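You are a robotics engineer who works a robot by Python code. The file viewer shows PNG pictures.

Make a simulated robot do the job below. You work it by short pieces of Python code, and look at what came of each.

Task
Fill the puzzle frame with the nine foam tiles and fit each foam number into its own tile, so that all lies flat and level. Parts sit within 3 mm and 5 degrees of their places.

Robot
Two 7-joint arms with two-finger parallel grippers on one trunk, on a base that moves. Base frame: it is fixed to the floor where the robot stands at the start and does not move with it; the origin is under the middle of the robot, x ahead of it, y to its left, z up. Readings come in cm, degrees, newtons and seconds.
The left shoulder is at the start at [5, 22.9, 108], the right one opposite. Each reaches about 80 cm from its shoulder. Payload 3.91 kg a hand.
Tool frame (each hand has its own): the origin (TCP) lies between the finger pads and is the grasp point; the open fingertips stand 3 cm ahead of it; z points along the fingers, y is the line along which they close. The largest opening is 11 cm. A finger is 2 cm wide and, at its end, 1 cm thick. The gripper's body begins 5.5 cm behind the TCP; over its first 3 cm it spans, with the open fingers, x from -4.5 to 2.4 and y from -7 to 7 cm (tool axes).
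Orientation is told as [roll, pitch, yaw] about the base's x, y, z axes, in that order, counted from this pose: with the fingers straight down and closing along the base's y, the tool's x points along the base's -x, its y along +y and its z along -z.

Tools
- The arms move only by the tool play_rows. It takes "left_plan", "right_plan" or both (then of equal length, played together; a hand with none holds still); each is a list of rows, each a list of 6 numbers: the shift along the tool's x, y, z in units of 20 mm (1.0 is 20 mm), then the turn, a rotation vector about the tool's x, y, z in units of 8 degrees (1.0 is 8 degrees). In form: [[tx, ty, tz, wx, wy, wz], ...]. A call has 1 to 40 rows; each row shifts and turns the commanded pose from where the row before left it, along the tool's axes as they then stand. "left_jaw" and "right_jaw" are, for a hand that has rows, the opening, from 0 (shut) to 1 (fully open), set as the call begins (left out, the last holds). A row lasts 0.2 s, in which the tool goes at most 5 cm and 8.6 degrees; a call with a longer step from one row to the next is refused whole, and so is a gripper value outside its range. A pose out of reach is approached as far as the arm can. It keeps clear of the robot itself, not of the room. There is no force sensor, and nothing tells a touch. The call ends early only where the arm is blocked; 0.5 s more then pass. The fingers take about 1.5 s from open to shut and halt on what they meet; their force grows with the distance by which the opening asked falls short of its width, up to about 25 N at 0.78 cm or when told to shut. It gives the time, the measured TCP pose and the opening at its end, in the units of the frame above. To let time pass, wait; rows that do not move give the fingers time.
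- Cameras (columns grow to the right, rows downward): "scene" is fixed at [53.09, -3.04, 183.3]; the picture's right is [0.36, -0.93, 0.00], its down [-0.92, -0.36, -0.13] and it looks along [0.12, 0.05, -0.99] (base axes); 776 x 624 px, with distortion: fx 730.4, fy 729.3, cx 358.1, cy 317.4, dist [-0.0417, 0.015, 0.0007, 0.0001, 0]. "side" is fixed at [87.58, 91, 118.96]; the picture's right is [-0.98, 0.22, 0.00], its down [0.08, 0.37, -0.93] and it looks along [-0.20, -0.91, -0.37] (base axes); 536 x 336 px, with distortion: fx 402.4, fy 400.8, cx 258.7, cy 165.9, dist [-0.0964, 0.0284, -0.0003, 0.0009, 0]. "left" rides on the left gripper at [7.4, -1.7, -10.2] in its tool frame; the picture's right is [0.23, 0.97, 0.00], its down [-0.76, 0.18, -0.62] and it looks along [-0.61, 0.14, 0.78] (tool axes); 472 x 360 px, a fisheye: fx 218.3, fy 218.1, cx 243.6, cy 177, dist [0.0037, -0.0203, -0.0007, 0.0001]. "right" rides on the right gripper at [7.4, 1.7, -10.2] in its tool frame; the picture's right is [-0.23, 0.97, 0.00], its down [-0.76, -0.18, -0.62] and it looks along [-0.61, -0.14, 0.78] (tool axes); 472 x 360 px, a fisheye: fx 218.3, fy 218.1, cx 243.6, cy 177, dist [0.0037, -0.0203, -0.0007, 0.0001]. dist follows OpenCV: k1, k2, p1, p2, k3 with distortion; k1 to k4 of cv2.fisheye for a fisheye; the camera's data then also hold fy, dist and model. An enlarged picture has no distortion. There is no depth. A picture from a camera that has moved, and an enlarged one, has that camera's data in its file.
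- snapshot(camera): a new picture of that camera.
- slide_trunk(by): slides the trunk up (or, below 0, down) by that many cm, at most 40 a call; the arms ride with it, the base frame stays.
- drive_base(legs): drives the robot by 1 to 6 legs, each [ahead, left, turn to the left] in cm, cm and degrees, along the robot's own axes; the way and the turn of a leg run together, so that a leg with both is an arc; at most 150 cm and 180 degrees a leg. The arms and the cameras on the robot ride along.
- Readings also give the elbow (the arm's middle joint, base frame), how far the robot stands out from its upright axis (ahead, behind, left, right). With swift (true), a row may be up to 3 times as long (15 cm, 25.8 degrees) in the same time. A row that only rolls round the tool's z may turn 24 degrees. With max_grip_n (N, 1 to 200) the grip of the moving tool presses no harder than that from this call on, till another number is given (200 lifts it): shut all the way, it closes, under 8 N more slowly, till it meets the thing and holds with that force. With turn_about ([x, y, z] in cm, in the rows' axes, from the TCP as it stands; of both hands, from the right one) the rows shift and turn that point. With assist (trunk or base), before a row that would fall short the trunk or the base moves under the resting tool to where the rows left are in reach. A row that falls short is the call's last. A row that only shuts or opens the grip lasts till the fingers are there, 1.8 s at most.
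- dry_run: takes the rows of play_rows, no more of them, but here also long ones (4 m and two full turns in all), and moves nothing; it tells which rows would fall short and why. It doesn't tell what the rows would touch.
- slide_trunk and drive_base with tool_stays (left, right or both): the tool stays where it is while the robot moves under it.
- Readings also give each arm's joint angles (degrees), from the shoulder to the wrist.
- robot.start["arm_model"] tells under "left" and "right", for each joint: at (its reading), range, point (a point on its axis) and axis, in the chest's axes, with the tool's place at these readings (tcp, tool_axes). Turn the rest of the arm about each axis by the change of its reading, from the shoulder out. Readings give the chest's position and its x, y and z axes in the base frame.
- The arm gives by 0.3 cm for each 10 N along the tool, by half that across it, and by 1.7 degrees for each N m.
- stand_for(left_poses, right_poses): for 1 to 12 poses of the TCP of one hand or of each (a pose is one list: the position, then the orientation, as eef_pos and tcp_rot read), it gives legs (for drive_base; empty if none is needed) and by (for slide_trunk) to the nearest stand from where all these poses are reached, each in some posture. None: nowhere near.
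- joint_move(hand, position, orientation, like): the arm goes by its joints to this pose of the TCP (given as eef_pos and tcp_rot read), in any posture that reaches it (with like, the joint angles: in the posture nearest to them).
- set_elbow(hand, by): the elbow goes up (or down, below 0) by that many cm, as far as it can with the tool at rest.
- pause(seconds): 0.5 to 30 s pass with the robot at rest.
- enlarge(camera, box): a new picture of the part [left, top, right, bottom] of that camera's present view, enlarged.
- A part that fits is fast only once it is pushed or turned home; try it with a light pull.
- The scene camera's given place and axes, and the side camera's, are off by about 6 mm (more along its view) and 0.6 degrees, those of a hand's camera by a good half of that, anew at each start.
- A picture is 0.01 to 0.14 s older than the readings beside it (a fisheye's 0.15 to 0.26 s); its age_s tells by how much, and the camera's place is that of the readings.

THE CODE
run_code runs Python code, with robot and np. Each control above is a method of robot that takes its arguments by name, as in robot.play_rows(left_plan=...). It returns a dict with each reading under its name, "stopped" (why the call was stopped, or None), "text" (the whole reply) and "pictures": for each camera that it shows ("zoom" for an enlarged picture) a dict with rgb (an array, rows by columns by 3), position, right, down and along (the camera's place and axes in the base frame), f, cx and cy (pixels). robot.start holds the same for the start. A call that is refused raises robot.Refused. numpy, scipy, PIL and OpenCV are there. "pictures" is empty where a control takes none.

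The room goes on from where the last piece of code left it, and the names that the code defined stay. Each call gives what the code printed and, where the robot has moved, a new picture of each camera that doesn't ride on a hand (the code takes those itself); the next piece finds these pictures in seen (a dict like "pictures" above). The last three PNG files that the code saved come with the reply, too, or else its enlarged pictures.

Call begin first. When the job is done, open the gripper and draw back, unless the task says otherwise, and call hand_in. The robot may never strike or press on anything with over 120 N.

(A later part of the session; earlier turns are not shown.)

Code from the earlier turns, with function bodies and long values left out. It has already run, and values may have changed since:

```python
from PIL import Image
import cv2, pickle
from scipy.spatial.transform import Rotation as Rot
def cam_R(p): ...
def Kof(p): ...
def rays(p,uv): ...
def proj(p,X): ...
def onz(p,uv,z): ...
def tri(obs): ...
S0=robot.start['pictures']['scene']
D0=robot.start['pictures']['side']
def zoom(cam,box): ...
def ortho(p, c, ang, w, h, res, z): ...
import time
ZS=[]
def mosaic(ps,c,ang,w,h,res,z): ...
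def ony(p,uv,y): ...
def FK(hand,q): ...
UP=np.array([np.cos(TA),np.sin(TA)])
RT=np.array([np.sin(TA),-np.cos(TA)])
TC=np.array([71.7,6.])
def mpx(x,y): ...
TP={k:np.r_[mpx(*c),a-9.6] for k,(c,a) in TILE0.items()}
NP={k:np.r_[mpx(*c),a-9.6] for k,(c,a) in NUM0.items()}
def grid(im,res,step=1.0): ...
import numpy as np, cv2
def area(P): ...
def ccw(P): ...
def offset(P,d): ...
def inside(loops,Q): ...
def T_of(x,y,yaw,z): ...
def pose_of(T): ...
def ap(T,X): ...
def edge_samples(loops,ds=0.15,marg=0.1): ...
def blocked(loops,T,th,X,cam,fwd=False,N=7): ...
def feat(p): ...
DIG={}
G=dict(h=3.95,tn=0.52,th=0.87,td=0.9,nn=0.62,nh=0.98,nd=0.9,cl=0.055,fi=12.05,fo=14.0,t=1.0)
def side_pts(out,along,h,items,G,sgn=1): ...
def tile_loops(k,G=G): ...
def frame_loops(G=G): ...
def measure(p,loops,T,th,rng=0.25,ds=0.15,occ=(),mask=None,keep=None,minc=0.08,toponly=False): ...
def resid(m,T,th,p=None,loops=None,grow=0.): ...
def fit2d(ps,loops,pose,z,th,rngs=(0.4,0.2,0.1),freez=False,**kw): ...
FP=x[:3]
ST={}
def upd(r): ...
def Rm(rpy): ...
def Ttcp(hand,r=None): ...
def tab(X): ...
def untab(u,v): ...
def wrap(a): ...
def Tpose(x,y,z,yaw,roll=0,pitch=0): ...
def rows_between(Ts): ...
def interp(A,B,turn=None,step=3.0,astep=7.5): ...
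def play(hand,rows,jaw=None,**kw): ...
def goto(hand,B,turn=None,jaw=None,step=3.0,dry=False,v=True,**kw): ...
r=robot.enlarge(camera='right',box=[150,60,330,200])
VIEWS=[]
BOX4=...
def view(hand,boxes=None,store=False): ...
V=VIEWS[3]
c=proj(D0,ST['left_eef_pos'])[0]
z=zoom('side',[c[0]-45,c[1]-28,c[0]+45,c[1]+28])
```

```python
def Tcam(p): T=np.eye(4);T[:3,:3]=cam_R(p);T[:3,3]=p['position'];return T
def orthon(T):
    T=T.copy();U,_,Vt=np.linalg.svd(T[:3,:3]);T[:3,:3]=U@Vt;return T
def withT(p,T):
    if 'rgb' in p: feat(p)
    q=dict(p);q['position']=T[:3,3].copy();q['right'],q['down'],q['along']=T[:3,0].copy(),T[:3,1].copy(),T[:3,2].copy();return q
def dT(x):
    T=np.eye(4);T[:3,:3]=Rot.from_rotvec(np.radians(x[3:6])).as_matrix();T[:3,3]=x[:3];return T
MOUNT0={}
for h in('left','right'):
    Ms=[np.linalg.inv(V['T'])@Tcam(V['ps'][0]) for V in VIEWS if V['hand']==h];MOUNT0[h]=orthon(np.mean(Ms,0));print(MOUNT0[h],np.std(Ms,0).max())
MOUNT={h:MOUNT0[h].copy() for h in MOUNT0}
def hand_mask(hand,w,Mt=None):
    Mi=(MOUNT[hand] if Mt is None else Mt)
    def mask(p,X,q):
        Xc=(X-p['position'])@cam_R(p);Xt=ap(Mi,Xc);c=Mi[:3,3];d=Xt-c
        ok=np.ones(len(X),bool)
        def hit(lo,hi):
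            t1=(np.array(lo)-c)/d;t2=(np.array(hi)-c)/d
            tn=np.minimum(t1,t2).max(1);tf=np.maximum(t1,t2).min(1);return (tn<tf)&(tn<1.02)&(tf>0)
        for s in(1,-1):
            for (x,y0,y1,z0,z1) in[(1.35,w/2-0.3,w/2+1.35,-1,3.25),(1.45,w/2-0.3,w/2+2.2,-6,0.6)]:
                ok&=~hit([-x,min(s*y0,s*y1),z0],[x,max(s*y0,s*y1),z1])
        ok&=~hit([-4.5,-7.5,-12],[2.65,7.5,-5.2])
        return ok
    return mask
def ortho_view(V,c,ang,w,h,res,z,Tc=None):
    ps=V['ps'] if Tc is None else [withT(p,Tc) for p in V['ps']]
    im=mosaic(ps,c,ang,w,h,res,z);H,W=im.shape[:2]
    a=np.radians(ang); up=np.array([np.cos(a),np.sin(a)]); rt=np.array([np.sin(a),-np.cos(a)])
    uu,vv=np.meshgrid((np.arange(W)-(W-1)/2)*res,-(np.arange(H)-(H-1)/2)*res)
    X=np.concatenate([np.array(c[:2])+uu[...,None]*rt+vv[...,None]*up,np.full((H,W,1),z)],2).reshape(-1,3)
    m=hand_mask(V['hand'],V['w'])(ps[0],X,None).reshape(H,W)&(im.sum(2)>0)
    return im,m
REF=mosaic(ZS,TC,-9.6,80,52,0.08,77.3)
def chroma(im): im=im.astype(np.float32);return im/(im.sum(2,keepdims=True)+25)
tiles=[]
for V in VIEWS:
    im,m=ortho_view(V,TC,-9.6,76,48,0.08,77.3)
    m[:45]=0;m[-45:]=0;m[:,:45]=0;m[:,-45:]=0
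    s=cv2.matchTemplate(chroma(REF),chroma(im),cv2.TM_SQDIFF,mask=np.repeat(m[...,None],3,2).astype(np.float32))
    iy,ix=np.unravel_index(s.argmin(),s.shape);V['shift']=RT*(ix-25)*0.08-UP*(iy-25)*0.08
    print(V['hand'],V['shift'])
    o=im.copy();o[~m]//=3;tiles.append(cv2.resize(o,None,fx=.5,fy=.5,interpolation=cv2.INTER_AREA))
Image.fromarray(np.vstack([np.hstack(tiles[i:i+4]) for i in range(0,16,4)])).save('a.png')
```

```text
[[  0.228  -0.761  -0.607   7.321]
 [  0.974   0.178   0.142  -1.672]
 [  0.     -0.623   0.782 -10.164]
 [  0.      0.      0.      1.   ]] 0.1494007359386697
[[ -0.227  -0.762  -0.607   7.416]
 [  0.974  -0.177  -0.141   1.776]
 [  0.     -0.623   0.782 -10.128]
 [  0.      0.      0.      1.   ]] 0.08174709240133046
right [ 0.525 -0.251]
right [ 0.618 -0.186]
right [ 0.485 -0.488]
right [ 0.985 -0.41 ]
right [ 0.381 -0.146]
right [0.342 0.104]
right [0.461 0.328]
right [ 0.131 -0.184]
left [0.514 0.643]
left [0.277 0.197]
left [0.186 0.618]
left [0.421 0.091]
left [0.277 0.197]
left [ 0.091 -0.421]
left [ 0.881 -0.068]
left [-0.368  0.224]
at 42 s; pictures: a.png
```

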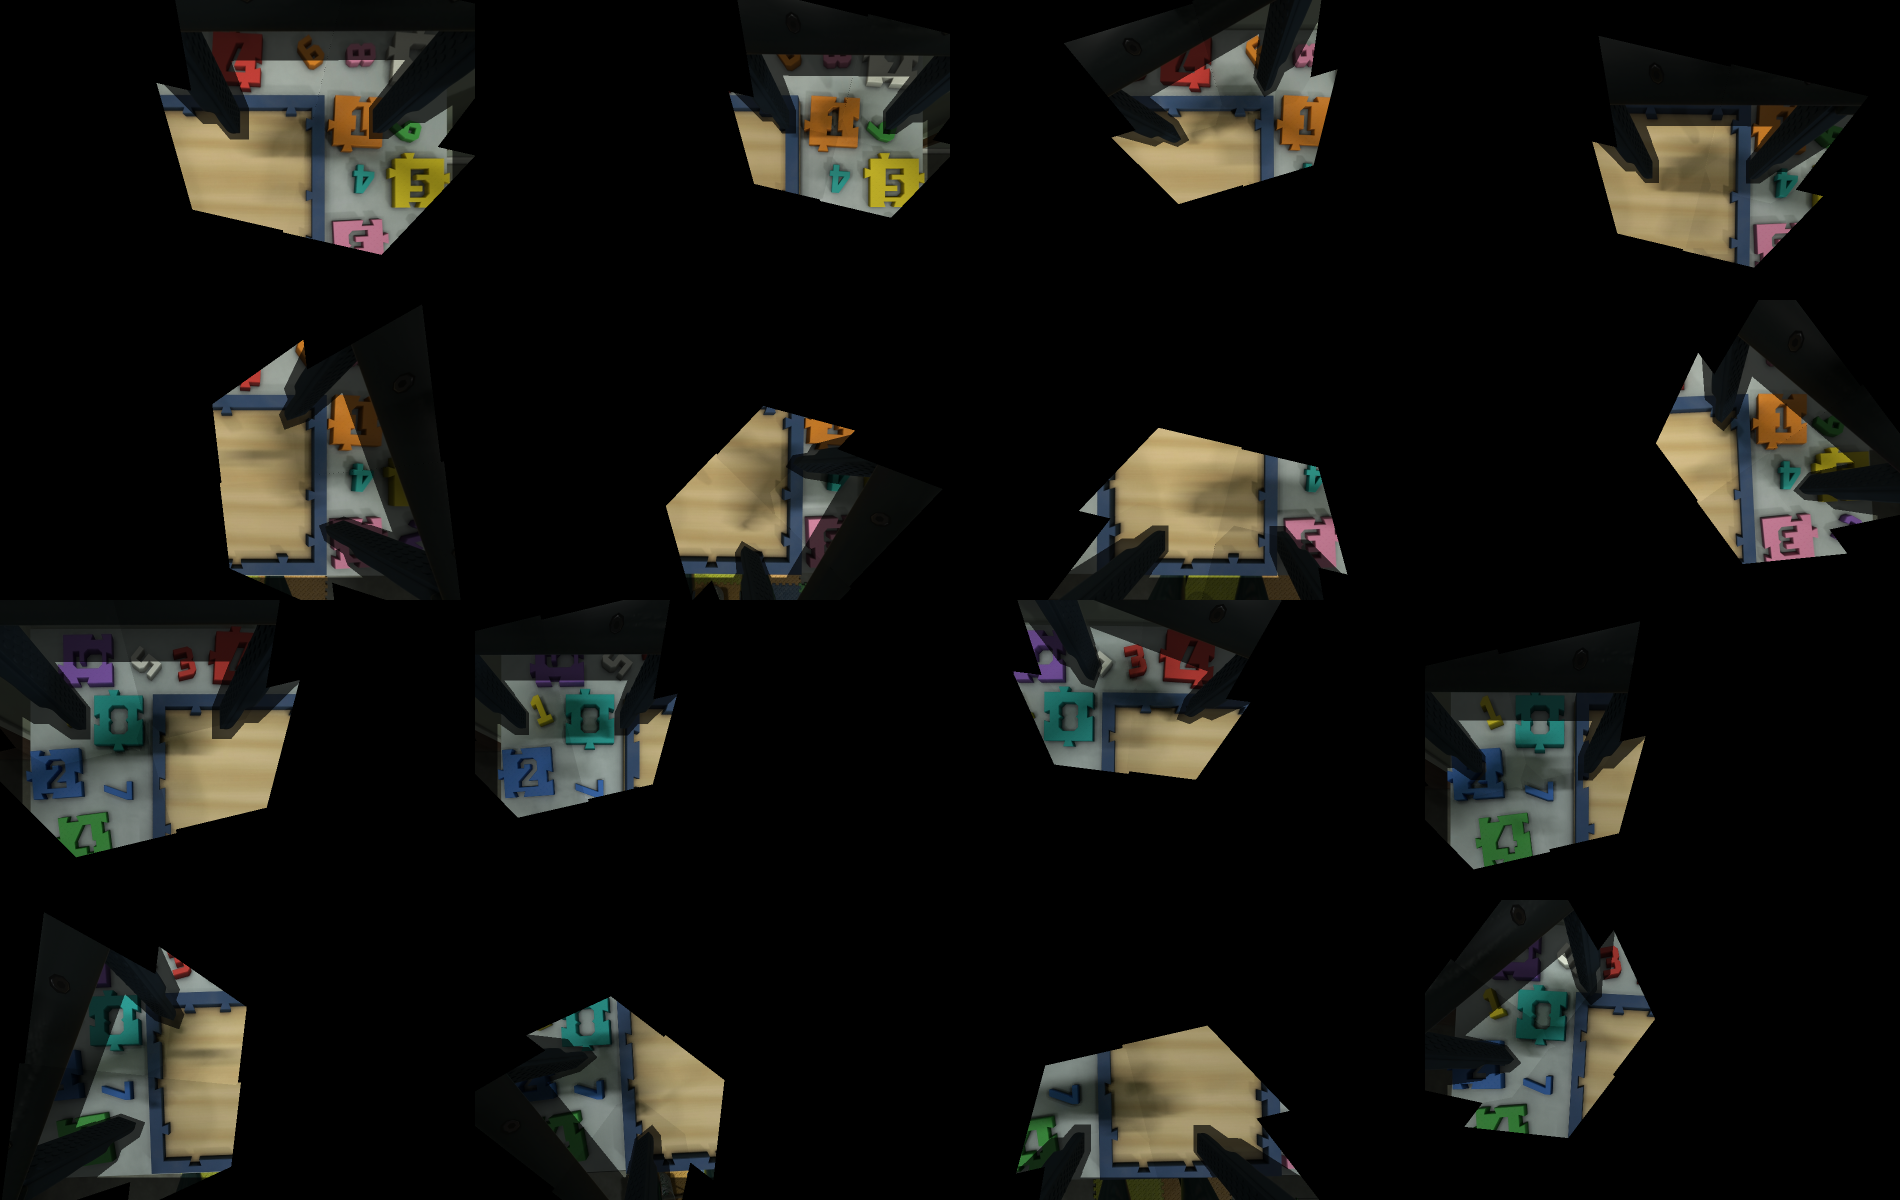

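```python
for V in VIEWS:
    M=np.linalg.inv(V['T'])@Tcam(V['ps'][0]);print(V['hand'],M[:3,3],(V['ps'][0]['position']-V['ps'][3]['position']))
def camp(h): return robot.snapshot(camera=h)['pictures'][h]['position']
print(ST['left_eef_pos'],ST['left_tcp_rot'],camp('left'))
for i in range(3):
    upd(robot.pause(seconds=0.5));print(ST['left_eef_pos'],ST['left_tcp_rot'],camp('left'),ST['time_s'])
goto('left',Tpose(*untab(-16,-4),86,-9.6));print(camp('left'))
for i in range(3):
    upd(robot.pause(seconds=0.5));print(ST['left_eef_pos'],ST['left_tcp_rot'],camp('left'),ST['time_s'])
```

```text
right [  7.417   1.884 -10.18 ] [0. 0. 0.]
right [  7.461   1.825 -10.161] [0. 0. 0.]
right [  7.306   1.865 -10.06 ] [0. 0. 0.]
right [  7.415   1.831 -10.164] [0. 0. 0.]
right [  7.423   1.741 -10.18 ] [0. 0. 0.]
right [  7.413   1.656 -10.127] [0. 0. 0.]
right [  7.419   1.671 -10.046] [0. 0. 0.]
right [  7.477   1.732 -10.106] [0. 0. 0.]
left [  7.404  -1.539 -10.135] [0. 0. 0.]
left [  7.294  -1.683 -10.231] [0. 0. 0.]
left [  7.263  -1.554 -10.141] [0. 0. 0.]
left [  7.271  -1.445 -10.056] [0. 0. 0.]
left [  7.242  -1.669 -10.192] [0. 0. 0.]
left [  7.44   -1.946 -10.161] [0. 0. 0.]
left [  7.408  -1.777 -10.169] [0. 0. 0.]
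left [  7.242  -1.766 -10.224] [0. 0. 0.]
[76.42, 21.38, 85.68] [-0.1, 0.5, 30.0] [71.1  16.29 95.97]
[76.4, 21.36, 85.68] [0.0, 0.3, 30.2] [71.08 16.3  95.95] 42.7
[76.4, 21.37, 85.68] [0.0, 0.3, 30.2] [71.09 16.3  95.95] 43.2
[76.4, 21.38, 85.68] [0.0, 0.3, 30.2] [71.09 16.31 95.95] 43.7
left [70.36, 22.52, 86.13] [-0.2, -0.3, -9.7] w 11.02 err [-0.06  0.08  0.13] q [89.0, 39.2, -93.5, 101.9, -91.8, 85.8, -117.4]
[62.83 22.14 96.29]
[70.36, 22.52, 86.12] [-0.1, -0.3, -9.4] [62.9  22.24 96.26] 45.7
[70.37, 22.52, 86.12] [-0.1, -0.3, -9.3] [62.91 22.23 96.26] 46.2
[70.37, 22.51, 86.12] [-0.1, -0.3, -9.3] [62.91 22.23 96.26] 46.7
at 47 s; pictures: scene, side
```

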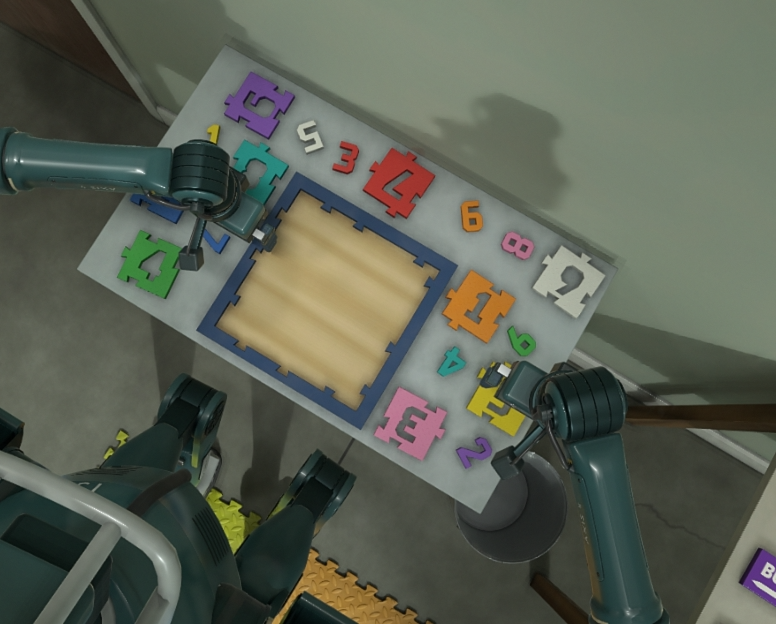

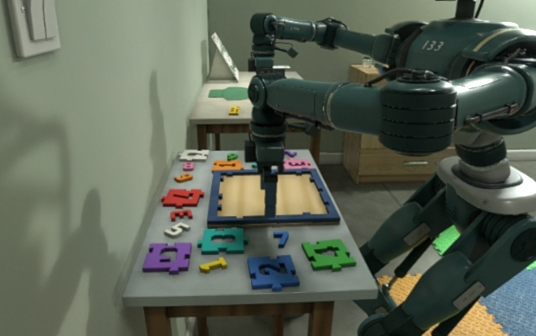

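```python
def hand_mask(hand,w,Mt=None):
    Mi=(MOUNT[hand] if Mt is None else Mt)
    def mask(p,X,q):
        Xc=(X-p['position'])@cam_R(p);Xt=ap(Mi,Xc);c=Mi[:3,3];d=Xt-c
        ok=np.ones(len(X),bool)
        def hit(lo,hi):
            t1=(np.array(lo)-c)/d;t2=(np.array(hi)-c)/d
            tn=np.minimum(t1,t2).max(1);tf=np.maximum(t1,t2).min(1);return (tn<tf)&(tn<1.02)&(tf>0)
        for s in(1,-1):
            for (x,y0,y1,z0,z1) in[(1.3,w/2-0.25,w/2+1.3,-1,3.2),(1.4,w/2-0.25,w/2+2.1,-6,0.6)]:
                ok&=~hit([-x,min(s*y0,s*y1),z0],[x,max(s*y0,s*y1),z1])
        ok&=~hit([-4.5,-7.5,-12],[1.9,7.5,-5.4])
        return ok
    return mask
OBJ={}
for k in range(1,10): OBJ['t%d'%k]=dict(loops=tile_loops(k),pose=TP[k].copy(),cls='t');OBJ['n%d'%k]=dict(loops=[DIG[k]],pose=NP[k].copy(),cls='n')
OBJ['f']=dict(loops=frame_loops(),pose=FP.copy(),cls='f')
class Par:
    def __init__(s): s.x=[];s.x0=[];s.sig=[];s.ix={}
    def add(s,n,v,sig,v0=None):
        v=np.atleast_1d(v).astype(float);s.ix[n]=np.arange(len(s.x),len(s.x)+len(v));s.x=np.r_[s.x,v];s.x0=np.r_[s.x0,v if v0 is None else v0];s.sig=np.r_[s.sig,np.broadcast_to(sig,v.shape)]
    def __getitem__(s,n): return s.x[s.ix[n]]
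def gn(P,blocks,it=3,c=0.03,sig=0.05):
    for _ in range(it):
        n=len(P.x);H=np.diag(1/P.sig**2);g=(P.x-P.x0)/P.sig**2;R=[]
        for f,names in blocks:
            ix=np.concatenate([P.ix[k] for k in names]);r=f(P);J=np.zeros((len(r),len(ix)))
            for j,i in enumerate(ix):
                P.x[i]+=1e-4;J[:,j]=(f(P)-r)/1e-4;P.x[i]-=1e-4
            w=1/(1+(r/c)**2)/sig**2;H[np.ix_(ix,ix)]+=J.T@(J*w[:,None]);g[ix]+=J.T@(w*r);R.append(r)
        P.x-=np.linalg.solve(H,g)
    P.cov=np.linalg.inv(H);return R
def light(p,T): 
    return dict(position=T[:3,3],right=T[:3,0],down=T[:3,1],along=T[:3,2],f=p['f'],cx=p['cx'],cy=p['cy'])
def near(p,T,rad):
    q=proj(p,T[:3,3])[0];d=(T[:3,3]-p['position'])@p['along'];H,W=p['rgb'].shape[:2]
    if d<rad: return True
    m=rad*p['f']/d*2;return -m<q[0]<W+m and -m<q[1]<H+m
P=Par()
P.add('scene',np.zeros(6),[.6,.6,.9,.6,.6,.6])
for h in('left','right'): P.add(h,np.zeros(6),[.35]*6)
for n,o in OBJ.items(): P.add(n,o['pose'],[2,2,3])
P.add('zt',77.0,1);P.add('zf',77.6,1);P.add('dzn',0,0.2)
for c in 'tnf': P.add('th'+c,1.0,0.3);P.add('g'+c,-0.02,0.05)
def objT(P,n):
    c=OBJ[n]['cls'];z=P['zf'][0] if c=='f' else P['zt'][0]+(P['dzn'][0] if c=='n' else 0);return T_of(*P[n],z)
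def viewT(P,i):
    if i=='scene': return orthon(Tcam(S0))@dT(P['scene'])
    V=VIEWS[i];return V['Tc']@dT(P['v%d'%i])@dT(P[V['hand']])
def addview(i,shift):
    V=VIEWS[i];V['Tc']=orthon(Tcam(V['ps'][0]))
    P.add('v%d'%i,np.r_[V['Tc'][:3,:3].T@np.r_[shift,0],0,0,0],[.15,.15,.15,.25,.25,.25],np.zeros(6))
for i,V in enumerate(VIEWS): addview(i,V['shift'])
def make_blocks(rng,ids,ds=0.25):
    blocks=[];info=[]
    for i in ids:
        Tc=viewT(P,i);ps=ZS if i=='scene' else VIEWS[i]['ps'];mask=None if i=='scene' else hand_mask(VIEWS[i]['hand'],VIEWS[i]['w'])
        for n,o in OBJ.items():
            T=objT(P,n);c=o['cls'];ms=[]
            for p in ps:
                p=withT(p,Tc)
                if not near(p,T,20 if c=='f' else 6): continue
                m=measure(p,o['loops'],T,P['th'+c][0],rng if i!='scene' else min(rng,0.2),ds=ds,mask=mask)
                if m and len(m['S'])>3: ms.append(m)
            if not ms: continue
            def f(P,ms=ms,i=i,n=n,c=c):
                Tc=viewT(P,i);T=objT(P,n)
                return np.concatenate([resid(m,T,P['th'+c][0],light(m['p'],Tc),grow=P['g'+c][0]) for m in ms])
            blocks.append((f,(['scene'] if i=='scene' else ['v%d'%i,VIEWS[i]['hand']])+[n,'th'+c,'g'+c]+{'t':['zt'],'n':['zt','dzn'],'f':['zf']}[c]));info.append((i,n,ms))
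    return blocks,info
ids=['scene']+list(range(len(VIEWS)))
t=time.time()
for rng,c in((0.5,0.15),(0.3,0.06),(0.15,0.03)):
    blocks,info=make_blocks(rng,ids);R=gn(P,blocks,3,c)
    print(rng,np.median(abs(np.concatenate(R))),time.time()-t)
def report():
    for k in P.ix:
        if k[0]!='v' and k not in OBJ or k=='f': print(k,P[k],np.sqrt(np.diag(P.cov)[P.ix[k]]))
    for i in ids:
        r=np.concatenate([r for r,(j,n,_) in zip(R,info) if j==i]);print(i,len(r),round(np.median(abs(r)),4),round(np.mean(abs(r)<0.04),2),'' if i=='scene' else P['v%d'%i])
report()
```

```text
0.5 0.015038700832735327 12.304365158081055
0.3 0.011049780932959535 28.092010021209717
0.15 0.010116774467935349 46.19954752922058
scene [-0.043  0.411 -0.181 -0.036 -0.038 -0.033] [0.087 0.084 0.227 0.035 0.035 0.153]
left [ 0.373 -0.196 -0.153  0.04  -0.127  0.197] [0.057 0.15  0.183 0.088 0.125 0.142]
right [-0.141  0.008  0.101 -0.041 -0.104  0.064] [0.057 0.15  0.183 0.088 0.125 0.142]
f [66.154  6.955 -9.585] [0.044 0.044 0.154]
zt [76.942] [0.228]
zf [77.801] [0.228]
dzn [0.004] [0.007]
tht [0.834] [0.005]
gt [0.002] [0.001]
thn [0.853] [0.008]
gn [-0.005] [0.002]
thf [0.809] [0.006]
gf [-0.008] [0.001]
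scene 4070 0.0082 0.95 
0 1383 0.0183 0.83 [ 0.026 -0.048  0.148 -0.016  0.006 -0.122]
1 926 0.0129 0.85 [ 0.022  0.05   0.056  0.055  0.107 -0.141]
2 708 0.0097 0.92 [-0.117  0.041 -0.087  0.341 -0.225  0.092]
3 493 0.0089 0.92 [-0.046  0.259  0.154 -0.081  0.474 -0.698]
4 918 0.0156 0.86 [ 0.053 -0.068 -0.014 -0.123  0.173 -0.127]
5 557 0.0148 0.85 [-0.163  0.016 -0.041 -0.048  0.497 -0.703]
6 527 0.0097 0.92 [-0.103  0.011  0.046  0.028  0.315 -0.358]
7 979 0.0144 0.86 [ 0.324 -0.245 -0.234 -0.177 -1.399  2.09 ]
8 1580 0.0126 0.91 [ 0.103  0.198  0.073  0.023  0.263 -0.12 ]
9 900 0.0073 0.95 [-0.174 -0.069 -0.044 -0.069  0.186 -0.226]
10 909 0.0059 0.97 [ 0.056 -0.163 -0.156  0.168  0.423 -0.869]
11 893 0.0078 0.97 [-0.243 -0.002  0.125 -0.007  0.157 -0.434]
12 921 0.0094 0.94 [ 0.211  0.179  0.218  0.043 -1.042  1.405]
13 651 0.0077 0.94 [ 0.425  0.137 -0.18  -0.233 -1.577  2.234]
14 549 0.0132 0.87 [-0.062 -0.121  0.158  0.2   -0.682  0.78 ]
15 1012 0.0071 0.96 [-0.274 -0.162 -0.197 -0.105  2.207 -2.669]
at 47 s; pictures: none, as the robot has not moved
```

```python
def settle(t=0.8): upd(robot.pause(seconds=t))
goto('left',Tpose(*untab(-24,-8),92,-9.6))
r=upd(robot.drive_base(legs=[[8,0,0]]));print(r['text'])
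print(tab(np.r_[ST['chest position']]))
for h,u,v,yaw in[('left',-24.7,15.2,-8.6),('left',-0.1,15.5,-12.6),('right',-0.1,15.5,-12.6),('right',29.2,15.4,-14),('right',19.5,-14.7,-6.6),('left',-25,-14,-2.5),('left',-8.2,-13,-9.6),('left',-0.2,-13,-9.6),('right',7.8,-13,-9.6),('right',-8.2,3,-9.6)]:
    print(h,u,v,goto(h,Tpose(*untab(u,v),79.5,yaw),dry=True))
```

```text
left [67.78, 30.92, 91.67] [-0.1, 0.2, -10.0] w 11.02 err [-0.03 -0.08 -0.33] q [94.3, 55.3, -89.5, 112.7, -85.8, 92.8, -123.0]
time_s: 49.2
left_eef_pos: [75.61, 29.69, 91.84]
left_tcp_rot: [0.0, 0.5, -9.8]
left_width: 11.02
left_joint angles: [94.3, 55.1, -89.5, 112.4, -85.8, 93.0, -123.0]
left_elbow: [62.17, 56.55, 109.3]
right_eef_pos: [68.29, -23.95, 96.1]
right_tcp_rot: [0.2, 0.0, -9.4]
right_width: 11.0
right_joint angles: [102.3, 63.3, -92.1, 105.6, -82.1, 97.0, -137.2]
right_elbow: [42.46, -38.7, 111.08]
trunk travel left (down, up): [-29.7, 20.6]
robot x, y, heading: [30.54, 13.77, -9.2]
stands out: [48.4, 29.5, 53.3, 56.0]
chest position: [30.48, 13.69, 107.84]
chest axes: [[0.9867, -0.1624, -0.0004], [0.1624, 0.9867, 0.0], [0.0003, -0.0001, 1.0]]
[[ -0.708 -41.925 107.84 ]]
left -24.7 15.2 every row is in reach
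left -0.1 15.5 every row is in reach
right -0.1 15.5 every row is in reach
right 29.2 15.4 every row is in reach
right 19.5 -14.7 every row is in reach
left -25 -14 every row is in reach
left -8.2 -13 every row is in reach
left -0.2 -13 every row is in reach
right 7.8 -13 every row is in reach
right -8.2 3 every row is in reach
at 49 s; pictures: scene, side
```

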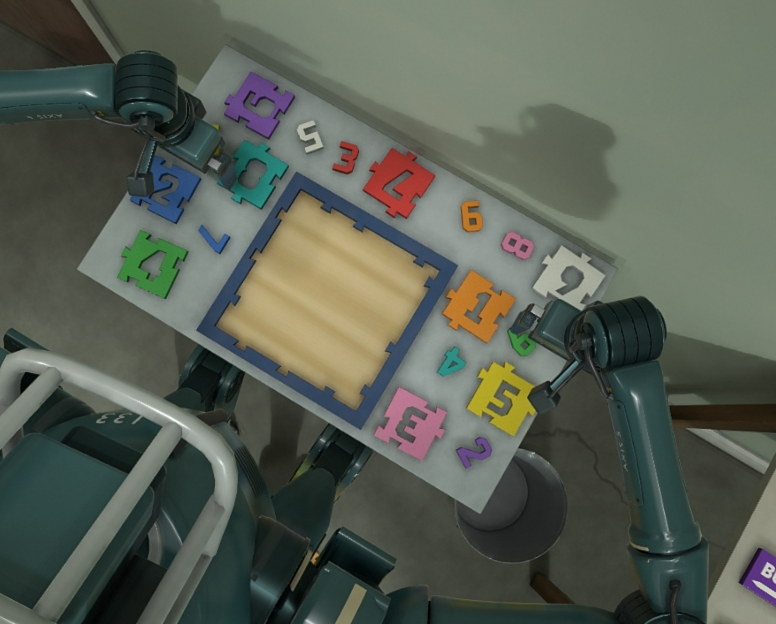

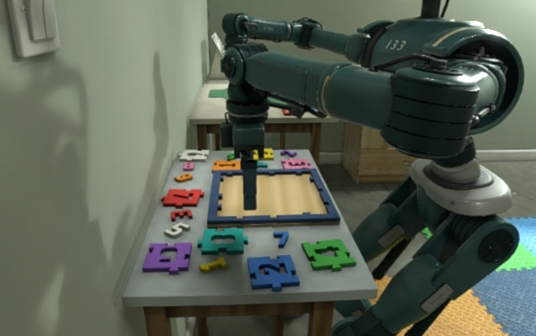

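```python
settle()
CMD={h:Ttcp(h) for h in('left','right')}
def goto(hand,B,turn=None,jaw=None,step=3.0,dry=False,v=True,astep=7.5,**kw):
    rows=rows_between(interp(CMD[hand],B,turn,step,astep))
    if dry: return robot.dry_run(**{hand+'_plan':rows[:40]})['text']
    r=play(hand,rows,jaw,**kw)
    CMD[hand]=B.copy()
    if r['stopped']: print(r['text']);CMD[hand]=Ttcp(hand);raise RuntimeError('stopped')
    if v: print(hand,ST[hand+'_eef_pos'],ST[hand+'_tcp_rot'],'w',ST[hand+'_width'],'err',(np.array(ST[hand+'_eef_pos'])-B[:3,3]).round(2),'q',ST[hand+'_joint angles'])
    return r
def view(hand,boxes=None,store=False,wait=0.8):
    if wait: settle(wait)
    ps=[zoom(hand,b) for b in (boxes or BOX4[hand])]
    V=dict(hand=hand,ps=ps,T=Ttcp(hand),w=ST[hand+'_width'],q=ST[hand+'_joint angles'],cmd=CMD[hand].copy())
    if store: VIEWS.append(V)
    return V
OLD=VIEWS;VIEWS=[]
for (u,v,z,yaw,turn) in [(-22,2,85,-9.6,0),(-12,6,90,-9.6,0),(-16,10,84,-25,0),(-20,-6,86,-9.6,0),(-18,-4,88,60,70),(-18,-6,84,120,60),(-20,-6,88,170,50),(-20,-2,84,200,30),(-16,2,86,30,-170)]:
    B=Tpose(*untab(u,v),z,yaw)
    d=goto('left',B,turn,dry=True)
    if 'every row' not in d: print(u,v,yaw,d);continue
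    goto('left',B,turn);view('left',store=True)
goto('left',Tpose(*untab(-30,-4),92,-9.6))
for (u,v,z,yaw,turn) in [(22,2,85,-9.6,0),(14,6,90,-9.6,0),(20,10,84,10,0),(22,-6,86,-9.6,0),(20,-4,88,-80,-70),(20,-6,84,-140,-60),(20,-6,88,-190,-50),(22,-2,84,-220,-30),(18,2,86,-50,170)]:
    B=Tpose(*untab(u,v),z,yaw)
    d=goto('right',B,turn,dry=True)
    if 'every row' not in d: print(u,v,yaw,d);continue
    goto('right',B,turn);view('right',store=True)
```

```text
left [77.12, 27.38, 84.77] [0.0, 0.5, -9.9] w 11.02 err [-0.22  0.02 -0.23] q [86.6, 49.6, -92.9, 107.2, -93.3, 85.6, -122.7]
left [79.56, 16.62, 89.99] [0.2, 0.0, -9.7] w 11.02 err [-0.06 -0.21 -0.01] q [91.2, 30.2, -89.6, 93.6, -88.9, 91.1, -116.9]
left [84.38, 20.0, 83.76] [-0.1, 0.1, -25.1] w 11.02 err [ 0.15 -0.11 -0.24] q [85.5, 31.3, -92.2, 83.4, -93.1, 85.2, -143.4]
left [68.95, 26.47, 86.16] [-0.1, -0.2, -9.7] w 11.02 err [-0.17 -0.25  0.16] q [86.2, 53.9, -92.0, 125.8, -94.8, 87.1, -108.3]
left [70.76, 24.37, 87.94] [0.2, 0.2, 59.9] w 11.02 err [ 0.   -0.05 -0.06] q [87.3, 48.8, -89.3, 120.6, -92.0, 89.7, -38.8]
left [68.67, 24.55, 84.06] [0.1, 0.2, 119.9] w 11.02 err [-0.12 -0.2   0.06] q [81.6, 49.9, -91.2, 124.4, -98.7, 86.6, 24.0]
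left [69.0, 26.57, 87.96] [0.1, 0.0, 170.4] w 11.02 err [-0.12 -0.15 -0.04] q [83.5, 54.2, -85.2, 126.1, -93.3, 91.8, 71.4]
left [72.99, 26.08, 84.01] [0.0, 0.2, -159.8] w 11.02 err [-0.07  0.03  0.01] q [81.4, 50.6, -88.8, 116.5, -97.4, 87.7, 95.6]
left [76.25, 21.41, 86.04] [0.3, 0.0, 29.8] w 11.02 err [-0.09 -0.03  0.04] q [87.5, 40.4, -91.5, 106.1, -92.7, 87.7, -75.1]
left [72.59, 36.17, 92.0] [-0.1, -0.1, -9.5] w 11.02 err [-0.17 -0.08  0.  ] q [92.2, 69.4, -85.9, 120.6, -86.3, 94.8, -128.8]
right [70.05, -16.05, 84.77] [0.2, 0.0, -9.4] w 11.0 err [ 0.05 -0.02 -0.23] q [89.4, 52.6, -96.2, 107.7, -92.3, 83.6, -124.6]
right [75.42, -8.79, 89.92] [0.2, 0.1, -9.4] w 11.0 err [ 0.14  0.01 -0.08] q [92.5, 36.5, -92.5, 96.0, -88.0, 88.7, -120.3]
right [78.26, -15.37, 83.96] [0.0, 0.1, 9.7] w 11.0 err [ 0.04  0.02 -0.04] q [86.7, 39.6, -94.8, 85.8, -92.0, 83.0, -152.6]
right [62.22, -14.87, 85.99] [0.0, -0.1, -9.7] w 11.0 err [ 0.1  -0.18 -0.01] q [90.4, 61.6, -96.9, 126.3, -93.7, 84.5, -114.8]
right [64.55, -13.0, 87.8] [-0.1, 0.0, -80.4] w 11.0 err [ 0.13  0.05 -0.2 ] q [90.4, 55.6, -93.2, 121.8, -91.2, 87.5, -42.8]
right [62.67, -12.66, 83.89] [0.0, 0.0, -140.3] w 11.0 err [ 0.22  0.06 -0.11] q [85.5, 57.0, -95.6, 125.2, -97.3, 83.8, 19.7]
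right [62.65, -12.61, 88.0] [-0.2, 0.1, 169.7] w 11.0 err [0.2  0.11 0.  ] q [90.0, 57.7, -91.9, 126.4, -91.2, 88.3, 69.6]
right [66.19, -15.25, 83.9] [0.0, -0.3, 139.7] w 11.0 err [ 0.13  0.11 -0.1 ] q [84.5, 56.9, -93.1, 116.6, -95.9, 84.3, 90.9]
right [70.89, -12.06, 86.09] [-0.1, 0.0, -50.0] w 11.0 err [0.22 0.02 0.09] q [90.1, 46.5, -94.9, 107.2, -91.3, 85.4, -78.6]
at 102 s; pictures: scene, side, 303_zoom.png, 304_zoom.png, 305_zoom.png
```

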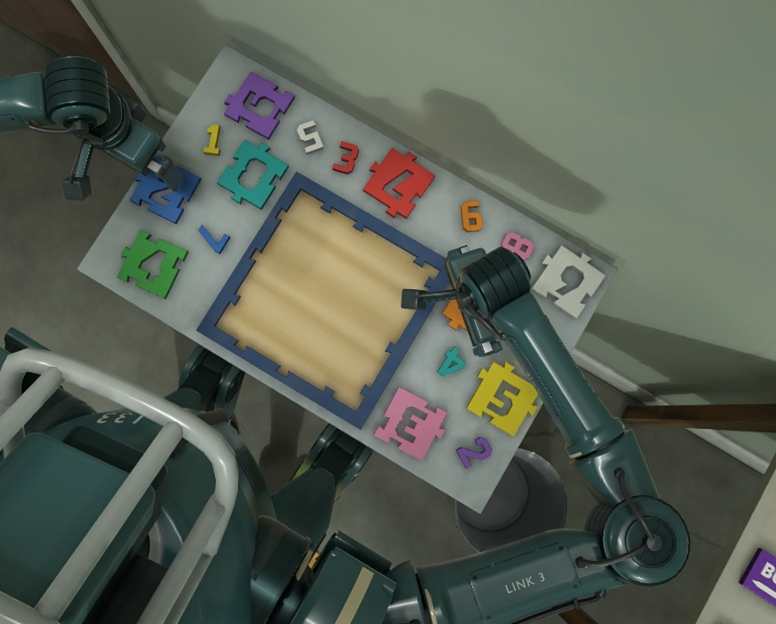

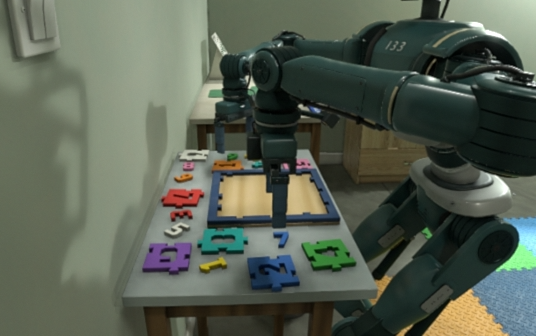

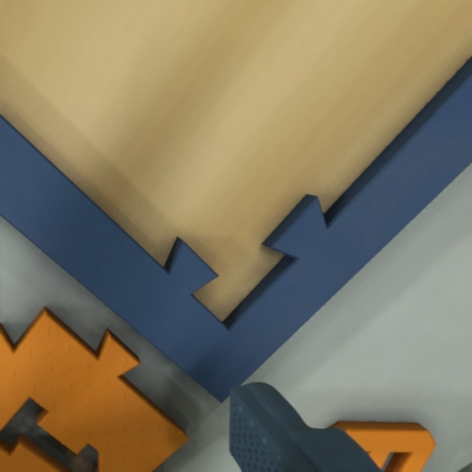

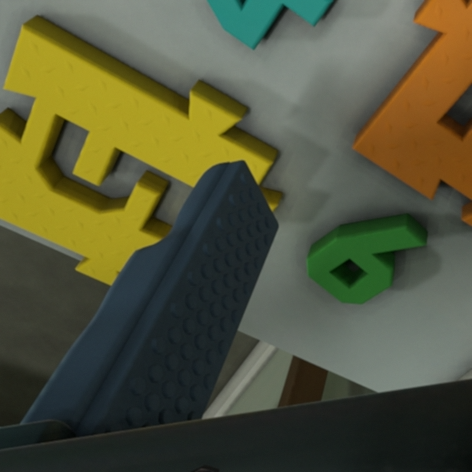

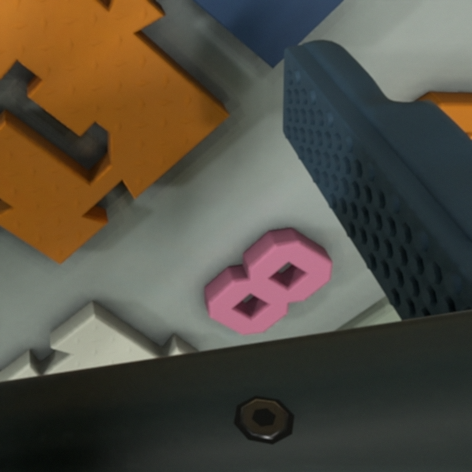

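```python
Pold=P;P=Par()
for k in Pold.ix:
    if k[0]!='v': P.add(k,Pold[k],Pold.sig[Pold.ix[k]],Pold.x0[Pold.ix[k]])
for i,V in enumerate(VIEWS): addview(i,np.zeros(2))
ids=['scene']+list(range(len(VIEWS)))
for rng,c in((0.5,0.15),(0.3,0.06),(0.15,0.03)):
    blocks,info=make_blocks(rng,ids);R=gn(P,blocks,3,c)
report()
def logT(T): return np.r_[T[:3,3],np.degrees(Rot.from_matrix(T[:3,:3]).as_rotvec())]
def werr(A,B): return np.r_[A[:3,3]-B[:3,3],np.degrees(Rot.from_matrix(A[:3,:3]@B[:3,:3].T).as_rotvec())]
for h in('left','right'):
    Ms=[np.linalg.inv(V['T'])@Tcam(V['ps'][0]) for V in VIEWS if V['hand']==h];MOUNT0[h]=orthon(np.mean(Ms,0));print(h,MOUNT0[h][:3,3],np.std(Ms,0)[:3,3])
    MOUNT[h]=MOUNT0[h]@dT(P[h])
for i,V in enumerate(VIEWS):
    Tt=viewT(P,i)@np.linalg.inv(MOUNT[V['hand']])
    print(i,'vis-read',werr(Tt,V['T']).round(2),'vis-cam',werr(Tt,V['Tc']@np.linalg.inv(MOUNT0[V['hand']])).round(2),'vis-cmd',werr(Tt,V['cmd']).round(2))
```

```text
scene [-0.022  0.3   -0.221 -0.085 -0.054  0.151] [0.071 0.076 0.226 0.032 0.029 0.099]
left [ 0.293 -0.055 -0.13   0.089  0.008  0.06 ] [0.051 0.148 0.182 0.083 0.101 0.11 ]
right [-0.147 -0.007  0.129 -0.024 -0.105  0.034] [0.051 0.148 0.182 0.082 0.101 0.11 ]
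f [66.182  6.97  -9.775] [0.038 0.038 0.1  ]
zt [76.957] [0.228]
zf [77.81] [0.228]
dzn [-0.015] [0.006]
tht [0.828] [0.004]
gt [0.005] [0.001]
thn [0.824] [0.008]
gn [-0.002] [0.002]
thf [0.786] [0.007]
gf [-0.006] [0.001]
scene 4081 0.0078 0.94 
0 907 0.0073 0.94 [ 0.081  0.013 -0.064 -0.028  0.007  0.024]
1 1217 0.0084 0.96 [ 0.124  0.033 -0.004 -0.022  0.088  0.045]
2 809 0.0053 0.96 [-0.081  0.026  0.017  0.1    0.049  0.08 ]
3 879 0.0088 0.96 [ 0.02  -0.077 -0.062  0.009  0.021 -0.099]
4 1081 0.0067 0.92 [-0.    -0.001  0.006 -0.02  -0.065 -0.037]
5 659 0.0106 0.96 [-0.103  0.006 -0.076  0.054 -0.077 -0.049]
6 1008 0.0094 0.95 [-0.041  0.013 -0.003 -0.031  0.086  0.   ]
7 812 0.0083 0.97 [ 0.041 -0.007  0.097  0.065 -0.083  0.034]
8 1029 0.0077 0.95 [ 0.013 -0.016  0.065 -0.082 -0.021  0.033]
9 885 0.0123 0.87 [ 0.006 -0.099  0.038  0.039  0.076  0.137]
10 1075 0.0149 0.88 [-0.058 -0.01   0.062 -0.002 -0.086  0.062]
11 744 0.0083 0.89 [-0.027  0.105 -0.043  0.011  0.06   0.002]
12 966 0.0124 0.92 [-0.004  0.036  0.038 -0.052 -0.01  -0.041]
13 1186 0.0102 0.89 [ 0.053 -0.081  0.092 -0.104  0.023 -0.063]
14 800 0.0136 0.82 [-0.048  0.047 -0.089  0.022  0.001 -0.002]
15 1027 0.0185 0.89 [ 0.055 -0.011 -0.036  0.096 -0.14  -0.029]
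16 908 0.0121 0.83 [ 0.026 -0.035 -0.002 -0.113  0.029 -0.037]
17 1011 0.0139 0.82 [-0.029  0.047 -0.036  0.09  -0.007 -0.01 ]
left [  7.369  -1.757 -10.091] [0.089 0.082 0.079]
right [  7.455   1.75  -10.117] [0.099 0.129 0.114]
0 vis-read [ 0.07  0.07 -0.03  0.11 -0.08 -0.08] vis-cam [-0.03  0.08  0.06  0.02 -0.03 -0.01] vis-cmd [-0.01  0.06 -0.11 -0.04  0.25 -0.27]
1 vis-read [ 0.    0.16 -0.02 -0.1   0.03 -0.03] vis-cam [ 0.02  0.15  0.03  0.1  -0.02  0.02] vis-cmd [-0.05 -0.02 -0.07  0.08 -0.1  -0.13]
2 vis-read [ 0.    0.03  0.07  0.02  0.01 -0.15] vis-cam [-0.   -0.07 -0.01  0.11  0.08 -0.03] vis-cmd [ 0.14 -0.09 -0.13  0.01  0.23 -0.05]
3 vis-read [ 0.05  0.11 -0.04 -0.07 -0.04  0.09] vis-cam [-0.1   0.02 -0.   -0.05  0.01  0.09] vis-cmd [-0.02 -0.08  0.04 -0.14  0.17 -0.21]
4 vis-read [ 0.04 -0.01  0.03 -0.04 -0.11  0.09] vis-cam [ 0.02  0.   -0.   -0.   -0.08 -0.01] vis-cmd [ 0.04 -0.05 -0.03 -0.12  0.17 -0.01]
5 vis-read [ 0.15  0.11 -0.05 -0.01  0.05 -0.03] vis-cam [ 0.12  0.04  0.06  0.02 -0.1  -0.01] vis-cmd [ 0.04 -0.06  0.02 -0.24  0.04 -0.13]
6 vis-read [0.1  0.14 0.   0.03 0.06 0.11] vis-cam [-0.02  0.02  0.01 -0.07  0.03  0.05] vis-cmd [-0.03 -0.02 -0.06 -0.07  0.08  0.11]
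7 vis-read [ 0.12  0.06 -0.01  0.01 -0.1   0.03] vis-cam [-0.02 -0.04 -0.09  0.07 -0.03 -0.08] vis-cmd [ 0.03  0.07  0.02  0.14 -0.15  0.03]
8 vis-read [ 0.03  0.1   0.05  0.02  0.16 -0.05] vis-cam [ 0.03  0.04 -0.05  0.06 -0.06 -0.04] vis-cmd [-0.05  0.06  0.1   0.2   0.03 -0.05]
9 vis-read [ 0.1   0.12  0.1   0.01 -0.06 -0.09] vis-cam [-0.05  0.04 -0.1   0.15 -0.02 -0.06] vis-cmd [ 0.15  0.07 -0.12  0.21 -0.09  0.11]
10 vis-read [ 0.    0.11 -0.05 -0.    0.06 -0.12] vis-cam [-0.   -0.08 -0.05 -0.03  0.01 -0.1 ] vis-cmd [ 0.13  0.12 -0.17  0.19  0.03  0.08]
11 vis-read [ 0.11 -0.    0.01 -0.02  0.09  0.04] vis-cam [ 0.05 -0.02  0.1   0.05  0.01  0.04] vis-cmd [ 0.13  0.02 -0.03 -0.03  0.19 -0.36]
12 vis-read [ 0.02  0.15 -0.06  0.   -0.06 -0.06] vis-cam [ 0.05 -0.03 -0.   -0.05 -0.03  0.03] vis-cmd [ 0.13 -0.04 -0.07  0.1  -0.08 -0.06]
13 vis-read [-0.03  0.16  0.11 -0.16 -0.07  0.04] vis-cam [ 0.06 -0.02 -0.11 -0.1   0.03  0.06] vis-cmd [ 0.11  0.22 -0.08 -0.08  0.05 -0.16]
14 vis-read [-0.05  0.17  0.04 -0.    0.04 -0.06] vis-cam [-0.    0.05  0.1   0.01 -0.02  0.  ] vis-cmd [ 0.18  0.24 -0.07  0.08  0.11 -0.16]
15 vis-read [-0.07  0.15 -0.02  0.02 -0.13  0.08] vis-cam [ 0.03 -0.04  0.01  0.08 -0.14 -0.06] vis-cmd [ 0.15  0.29 -0.03  0.2  -0.26 -0.12]
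16 vis-read [ 0.04  0.09 -0.06  0.1  -0.07  0.12] vis-cam [-0.02 -0.03 -0.01  0.09  0.07  0.05] vis-cmd [ 0.18  0.21 -0.17  0.23  0.08 -0.08]
17 vis-read [-0.04  0.03 -0.1   0.11 -0.05  0.01] vis-cam [-0.03 -0.01  0.05  0.07  0.05  0.  ] vis-cmd [ 0.2   0.06 -0.01  0.05  0.03 -0.09]
at 102 s; pictures: none, as the robot has not moved
```

```python
GK=['h','tn','th','td','nn','nh','nd','cl'];FK_=['fi','fo','tn','th','td','nn','nh','nd']
P.add('G',[G[k] for k in GK],0.05);P.add('GF',[G[k] for k in FK_],0.05)
for k in range(1,10): P.add('ho%d'%k,[0,0],0.05);P.add('dv%d'%k,np.zeros(DIG[k].size),0.004)
for h in('left','right','scene'): P.add('in'+h,[0,0,0,0],[0.01,0.004,0.004,0.004])
DIG0={k:v.copy() for k,v in DIG.items()}
def shape(P,n):
    if n=='f': return frame_loops(dict(zip(FK_,P['GF'])))
    k=int(n[1]);D=DIG0[k]+P['dv%d'%k].reshape(-1,2)
    if n[0]=='n': return [D]
    g=dict(zip(GK,P['G']));L=tile_loops(k,g);L[1]=(offset(D,g['cl'])+P['ho%d'%k])[::-1].copy();return L
def intr(p,x):
    q=dict(p);q['f']=p['f']*(1+x[0]);q['fy']=q['f']*(1+x[3]);q['cx']=p['cx']+x[1]*p['f'];q['cy']=p['cy']+x[2]*p['f'];return q
def make_blocks(rng,ids,ds=0.25):
    blocks=[];info=[]
    for n,o in OBJ.items(): o['loops']=shape(P,n)
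    for i in ids:
        h='scene' if i=='scene' else VIEWS[i]['hand']
        Tc=viewT(P,i);ps=ZS if i=='scene' else VIEWS[i]['ps'];mask=None if i=='scene' else hand_mask(h,VIEWS[i]['w'])
        for n,o in OBJ.items():
            T=objT(P,n);c=o['cls'];ms=[]
            for p0 in ps:
                p=intr(withT(p0,Tc),P['in'+h])
                if not near(p,T,20 if c=='f' else 6): continue
                m=measure(p,o['loops'],T,P['th'+c][0],rng,ds=ds,mask=mask)
                if m and len(m['S'])>3: m['p0']=p0;ms.append(m)
            if not ms: continue
            def f(P,ms=ms,i=i,n=n,c=c,h=h):
                Tc=viewT(P,i);T=objT(P,n);L=shape(P,n)
                return np.concatenate([resid(m,T,P['th'+c][0],intr(light(m['p0'],Tc),P['in'+h]),loops=L) for m in ms])
            ex={'t':['zt','G','ho'+n[1:],'dv'+n[1:]],'n':['zt','dzn','dv'+n[1:]],'f':['zf','GF']}[c]
            blocks.append((f,(['scene'] if i=='scene' else ['v%d'%i,h])+[n,'th'+c,'in'+h]+ex));info.append((i,n,ms))
    return blocks,info
P.sig[P.ix['zt']]=1
for i in range(len(VIEWS)): P.sig[P.ix['v%d'%i]]=[.06,.06,.06,.08,.08,.08]
t=time.time()
for rng,c in((0.15,0.03),(0.12,0.02)):
    blocks,info=make_blocks(rng,ids);R=gn(P,blocks,2,c);print(time.time()-t)
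for k in P.ix:
    if k[0]!='v' and k not in OBJ and k[:2]!='dv' or k=='f': print(k,P[k].round(4),np.sqrt(np.diag(P.cov)[P.ix[k]]))
for i in ids:
    r=np.concatenate([r for r,(j,n,_) in zip(R,info) if j==i]);print(i,len(r),round(np.median(abs(r)),4),round(np.mean(abs(r)<0.04),2))
```

```text
34.52693247795105
66.48191714286804
scene [-0.207 -0.011  0.346 -0.039 -0.028  0.174] [0.121 0.224 0.625 0.062 0.037 0.045]
left [ 0.288 -0.04  -0.113  0.16  -0.001  0.089] [0.022 0.147 0.186 0.114 0.042 0.045]
right [-0.149  0.042  0.083 -0.05  -0.128  0.057] [0.022 0.148 0.186 0.114 0.042 0.045]
f [66.182  6.967 -9.799] [0.016 0.016 0.046]
zt [76.956] [0.233]
zf [77.815] [0.233]
dzn [-0.014] [0.006]
tht [0.832] [0.005]
gt [-0.02] [0.05]
thn [0.819] [0.006]
gn [-0.02] [0.05]
thf [0.785] [0.007]
gf [-0.02] [0.05]
G [3.957 0.547 0.84  0.898 0.66  0.951 0.894 0.053] [0.002 0.007 0.005 0.003 0.004 0.006 0.002 0.001]
GF [12.046 13.986  0.538  0.836  0.898  0.661  0.956  0.897] [0.005 0.005 0.009 0.007 0.004 0.009 0.012 0.005]
ho1 [0.099 0.014] [0.004 0.004]
ho2 [-0.004  0.004] [0.005 0.004]
ho3 [-0.004  0.011] [0.006 0.005]
ho4 [0.036 0.003] [0.006 0.007]
ho5 [0.006 0.005] [0.005 0.004]
ho6 [0.009 0.005] [0.007 0.009]
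ho7 [-0.021  0.007] [0.013 0.012]
ho8 [0.001 0.005] [0.004 0.004]
ho9 [-0.007  0.   ] [0.01  0.011]
inleft [-0.001 -0.    -0.001 -0.001] [0.002 0.    0.003 0.001]
inright [ 0.003  0.     0.002 -0.002] [0.002 0.    0.003 0.001]
inscene [-0.005 -0.001 -0.004 -0.   ] [0.006 0.001 0.002 0.   ]
scene 3926 0.006 0.97
0 924 0.0065 0.94
1 1220 0.0083 0.98
2 807 0.0056 0.97
3 901 0.0087 0.95
4 1063 0.0069 0.95
5 671 0.009 0.96
6 976 0.0079 0.98
7 806 0.0071 0.98
8 1044 0.0069 0.96
9 862 0.0105 0.93
10 1039 0.0128 0.92
11 726 0.007 0.95
12 949 0.0104 0.95
13 1149 0.0083 0.93
14 789 0.0114 0.85
15 1006 0.0163 0.93
16 899 0.01 0.89
17 1008 0.0114 0.88
at 102 s; pictures: none, as the robot has not moved
```

```python
for n,o in OBJ.items(): o['loops']=shape(P,n)
for h in('left','right'): MOUNT[h]=MOUNT0[h]@dT(P[h])
INTR={h:P['in'+h].copy() for h in('left','right','scene')}
TSCENE=viewT(P,'scene')
ZT=P['zt'][0];ZF=P['zf'][0];TH={c:P['th'+c][0] for c in 'tnf'}
POSE={n:objT(P,n) for n in OBJ}
pickle.dump(dict(OBJ=OBJ,MOUNT=MOUNT,MOUNT0=MOUNT0,INTR=INTR,TSCENE=TSCENE,POSE=POSE,TH=TH),open('cal.pkl','wb'))
NAT={h:{k:v for k,v in robot.start['pictures'][h].items() if k!='rgb'} for h in('left','right')}
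def box_around(hand,Xt,half):
    """native box round points given in the tool frame"""
    q=proj(withT(NAT[hand],MOUNT[hand]),Xt);c=q.mean(0)
    c=np.clip(c,[half,half],[472-half,360-half]);return [c[0]-half,c[1]-half,c[0]+half,c[1]+half]
def jaw(hand,w,**kw):
    r=upd(robot.play_rows(**{hand+'_plan':[[0]*6],hand+'_jaw':float(np.clip(w/11.0,0,1))},**kw));return ST[hand+'_width']
FING={}
def finger_pics(h):
    out=[]
    for w in(11,6,2.5):
        jaw(h,w);settle(0.6);wm=ST[h+'_width']
        for s in(-1,1):
            p=zoom(h,box_around(h,[[0,s*wm/2,2.6]],30));out.append((wm,s,intr(withT(p,MOUNT[h]),INTR[h])))
    FING[h]=out;ims=[]
    for wm,s,p in out:
        im=cv2.convertScaleAbs(p['rgb'],alpha=1.6).copy()
        q=proj(p,[[1,s*wm/2,0],[1,s*wm/2,3],[-1,s*wm/2,3],[-1,s*wm/2,0]])
        cv2.polylines(im,[np.int32(q*16)],False,(255,0,0),1,cv2.LINE_AA,4);ims.append(im);print(wm,s,p['f'],im.shape)
    Image.fromarray(np.vstack([np.hstack(ims[0::2]),np.hstack(ims[1::2])])).save(h+'.png')
goto('right',Tpose(*untab(0,-9),88,-9.6));finger_pics('right')
goto('right',Tpose(*untab(26,-4),90,-9.6))
goto('left',Tpose(*untab(0,-9),88,-9.6));finger_pics('left')
```

```text
right [62.89, 7.75, 87.94] [0.0, 0.0, -9.7] w 11.0 err [ 0.06  0.25 -0.06] q [90.8, 18.2, -92.5, 115.8, -90.2, 87.6, -82.0]
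11.0 -1 1496.7325206209357 (472, 472, 3)
11.0 1 1365.1868971580025 (472, 472, 3)
5.99 -1 1618.3520642646386 (472, 472, 3)
5.99 1 1562.9063860824724 (472, 472, 3)
2.5 -1 1659.7608618943577 (472, 472, 3)
2.5 1 1638.8058044982045 (472, 472, 3)
right [63.7, -18.93, 90.07] [0.2, 0.2, -9.7] w 2.5 err [0.28 0.04 0.07] q [93.1, 65.8, -91.7, 121.2, -88.0, 90.3, -124.2]
left [62.92, 7.41, 88.13] [0.1, -0.1, -9.4] w 11.02 err [ 0.09 -0.09  0.13] q [89.1, 14.8, -90.9, 113.3, -91.3, 89.4, -81.6]
11.02 -1 1360.7368738774646 (472, 472, 3)
11.02 1 1500.4482538481386 (472, 472, 3)
5.98 -1 1557.81186765584 (472, 472, 3)
5.98 1 1623.1704102172284 (472, 472, 3)
2.5 -1 1633.4638809875999 (472, 472, 3)
2.5 1 1657.948350295765 (472, 472, 3)
at 117 s; pictures: scene, side, right.png, left.png
```

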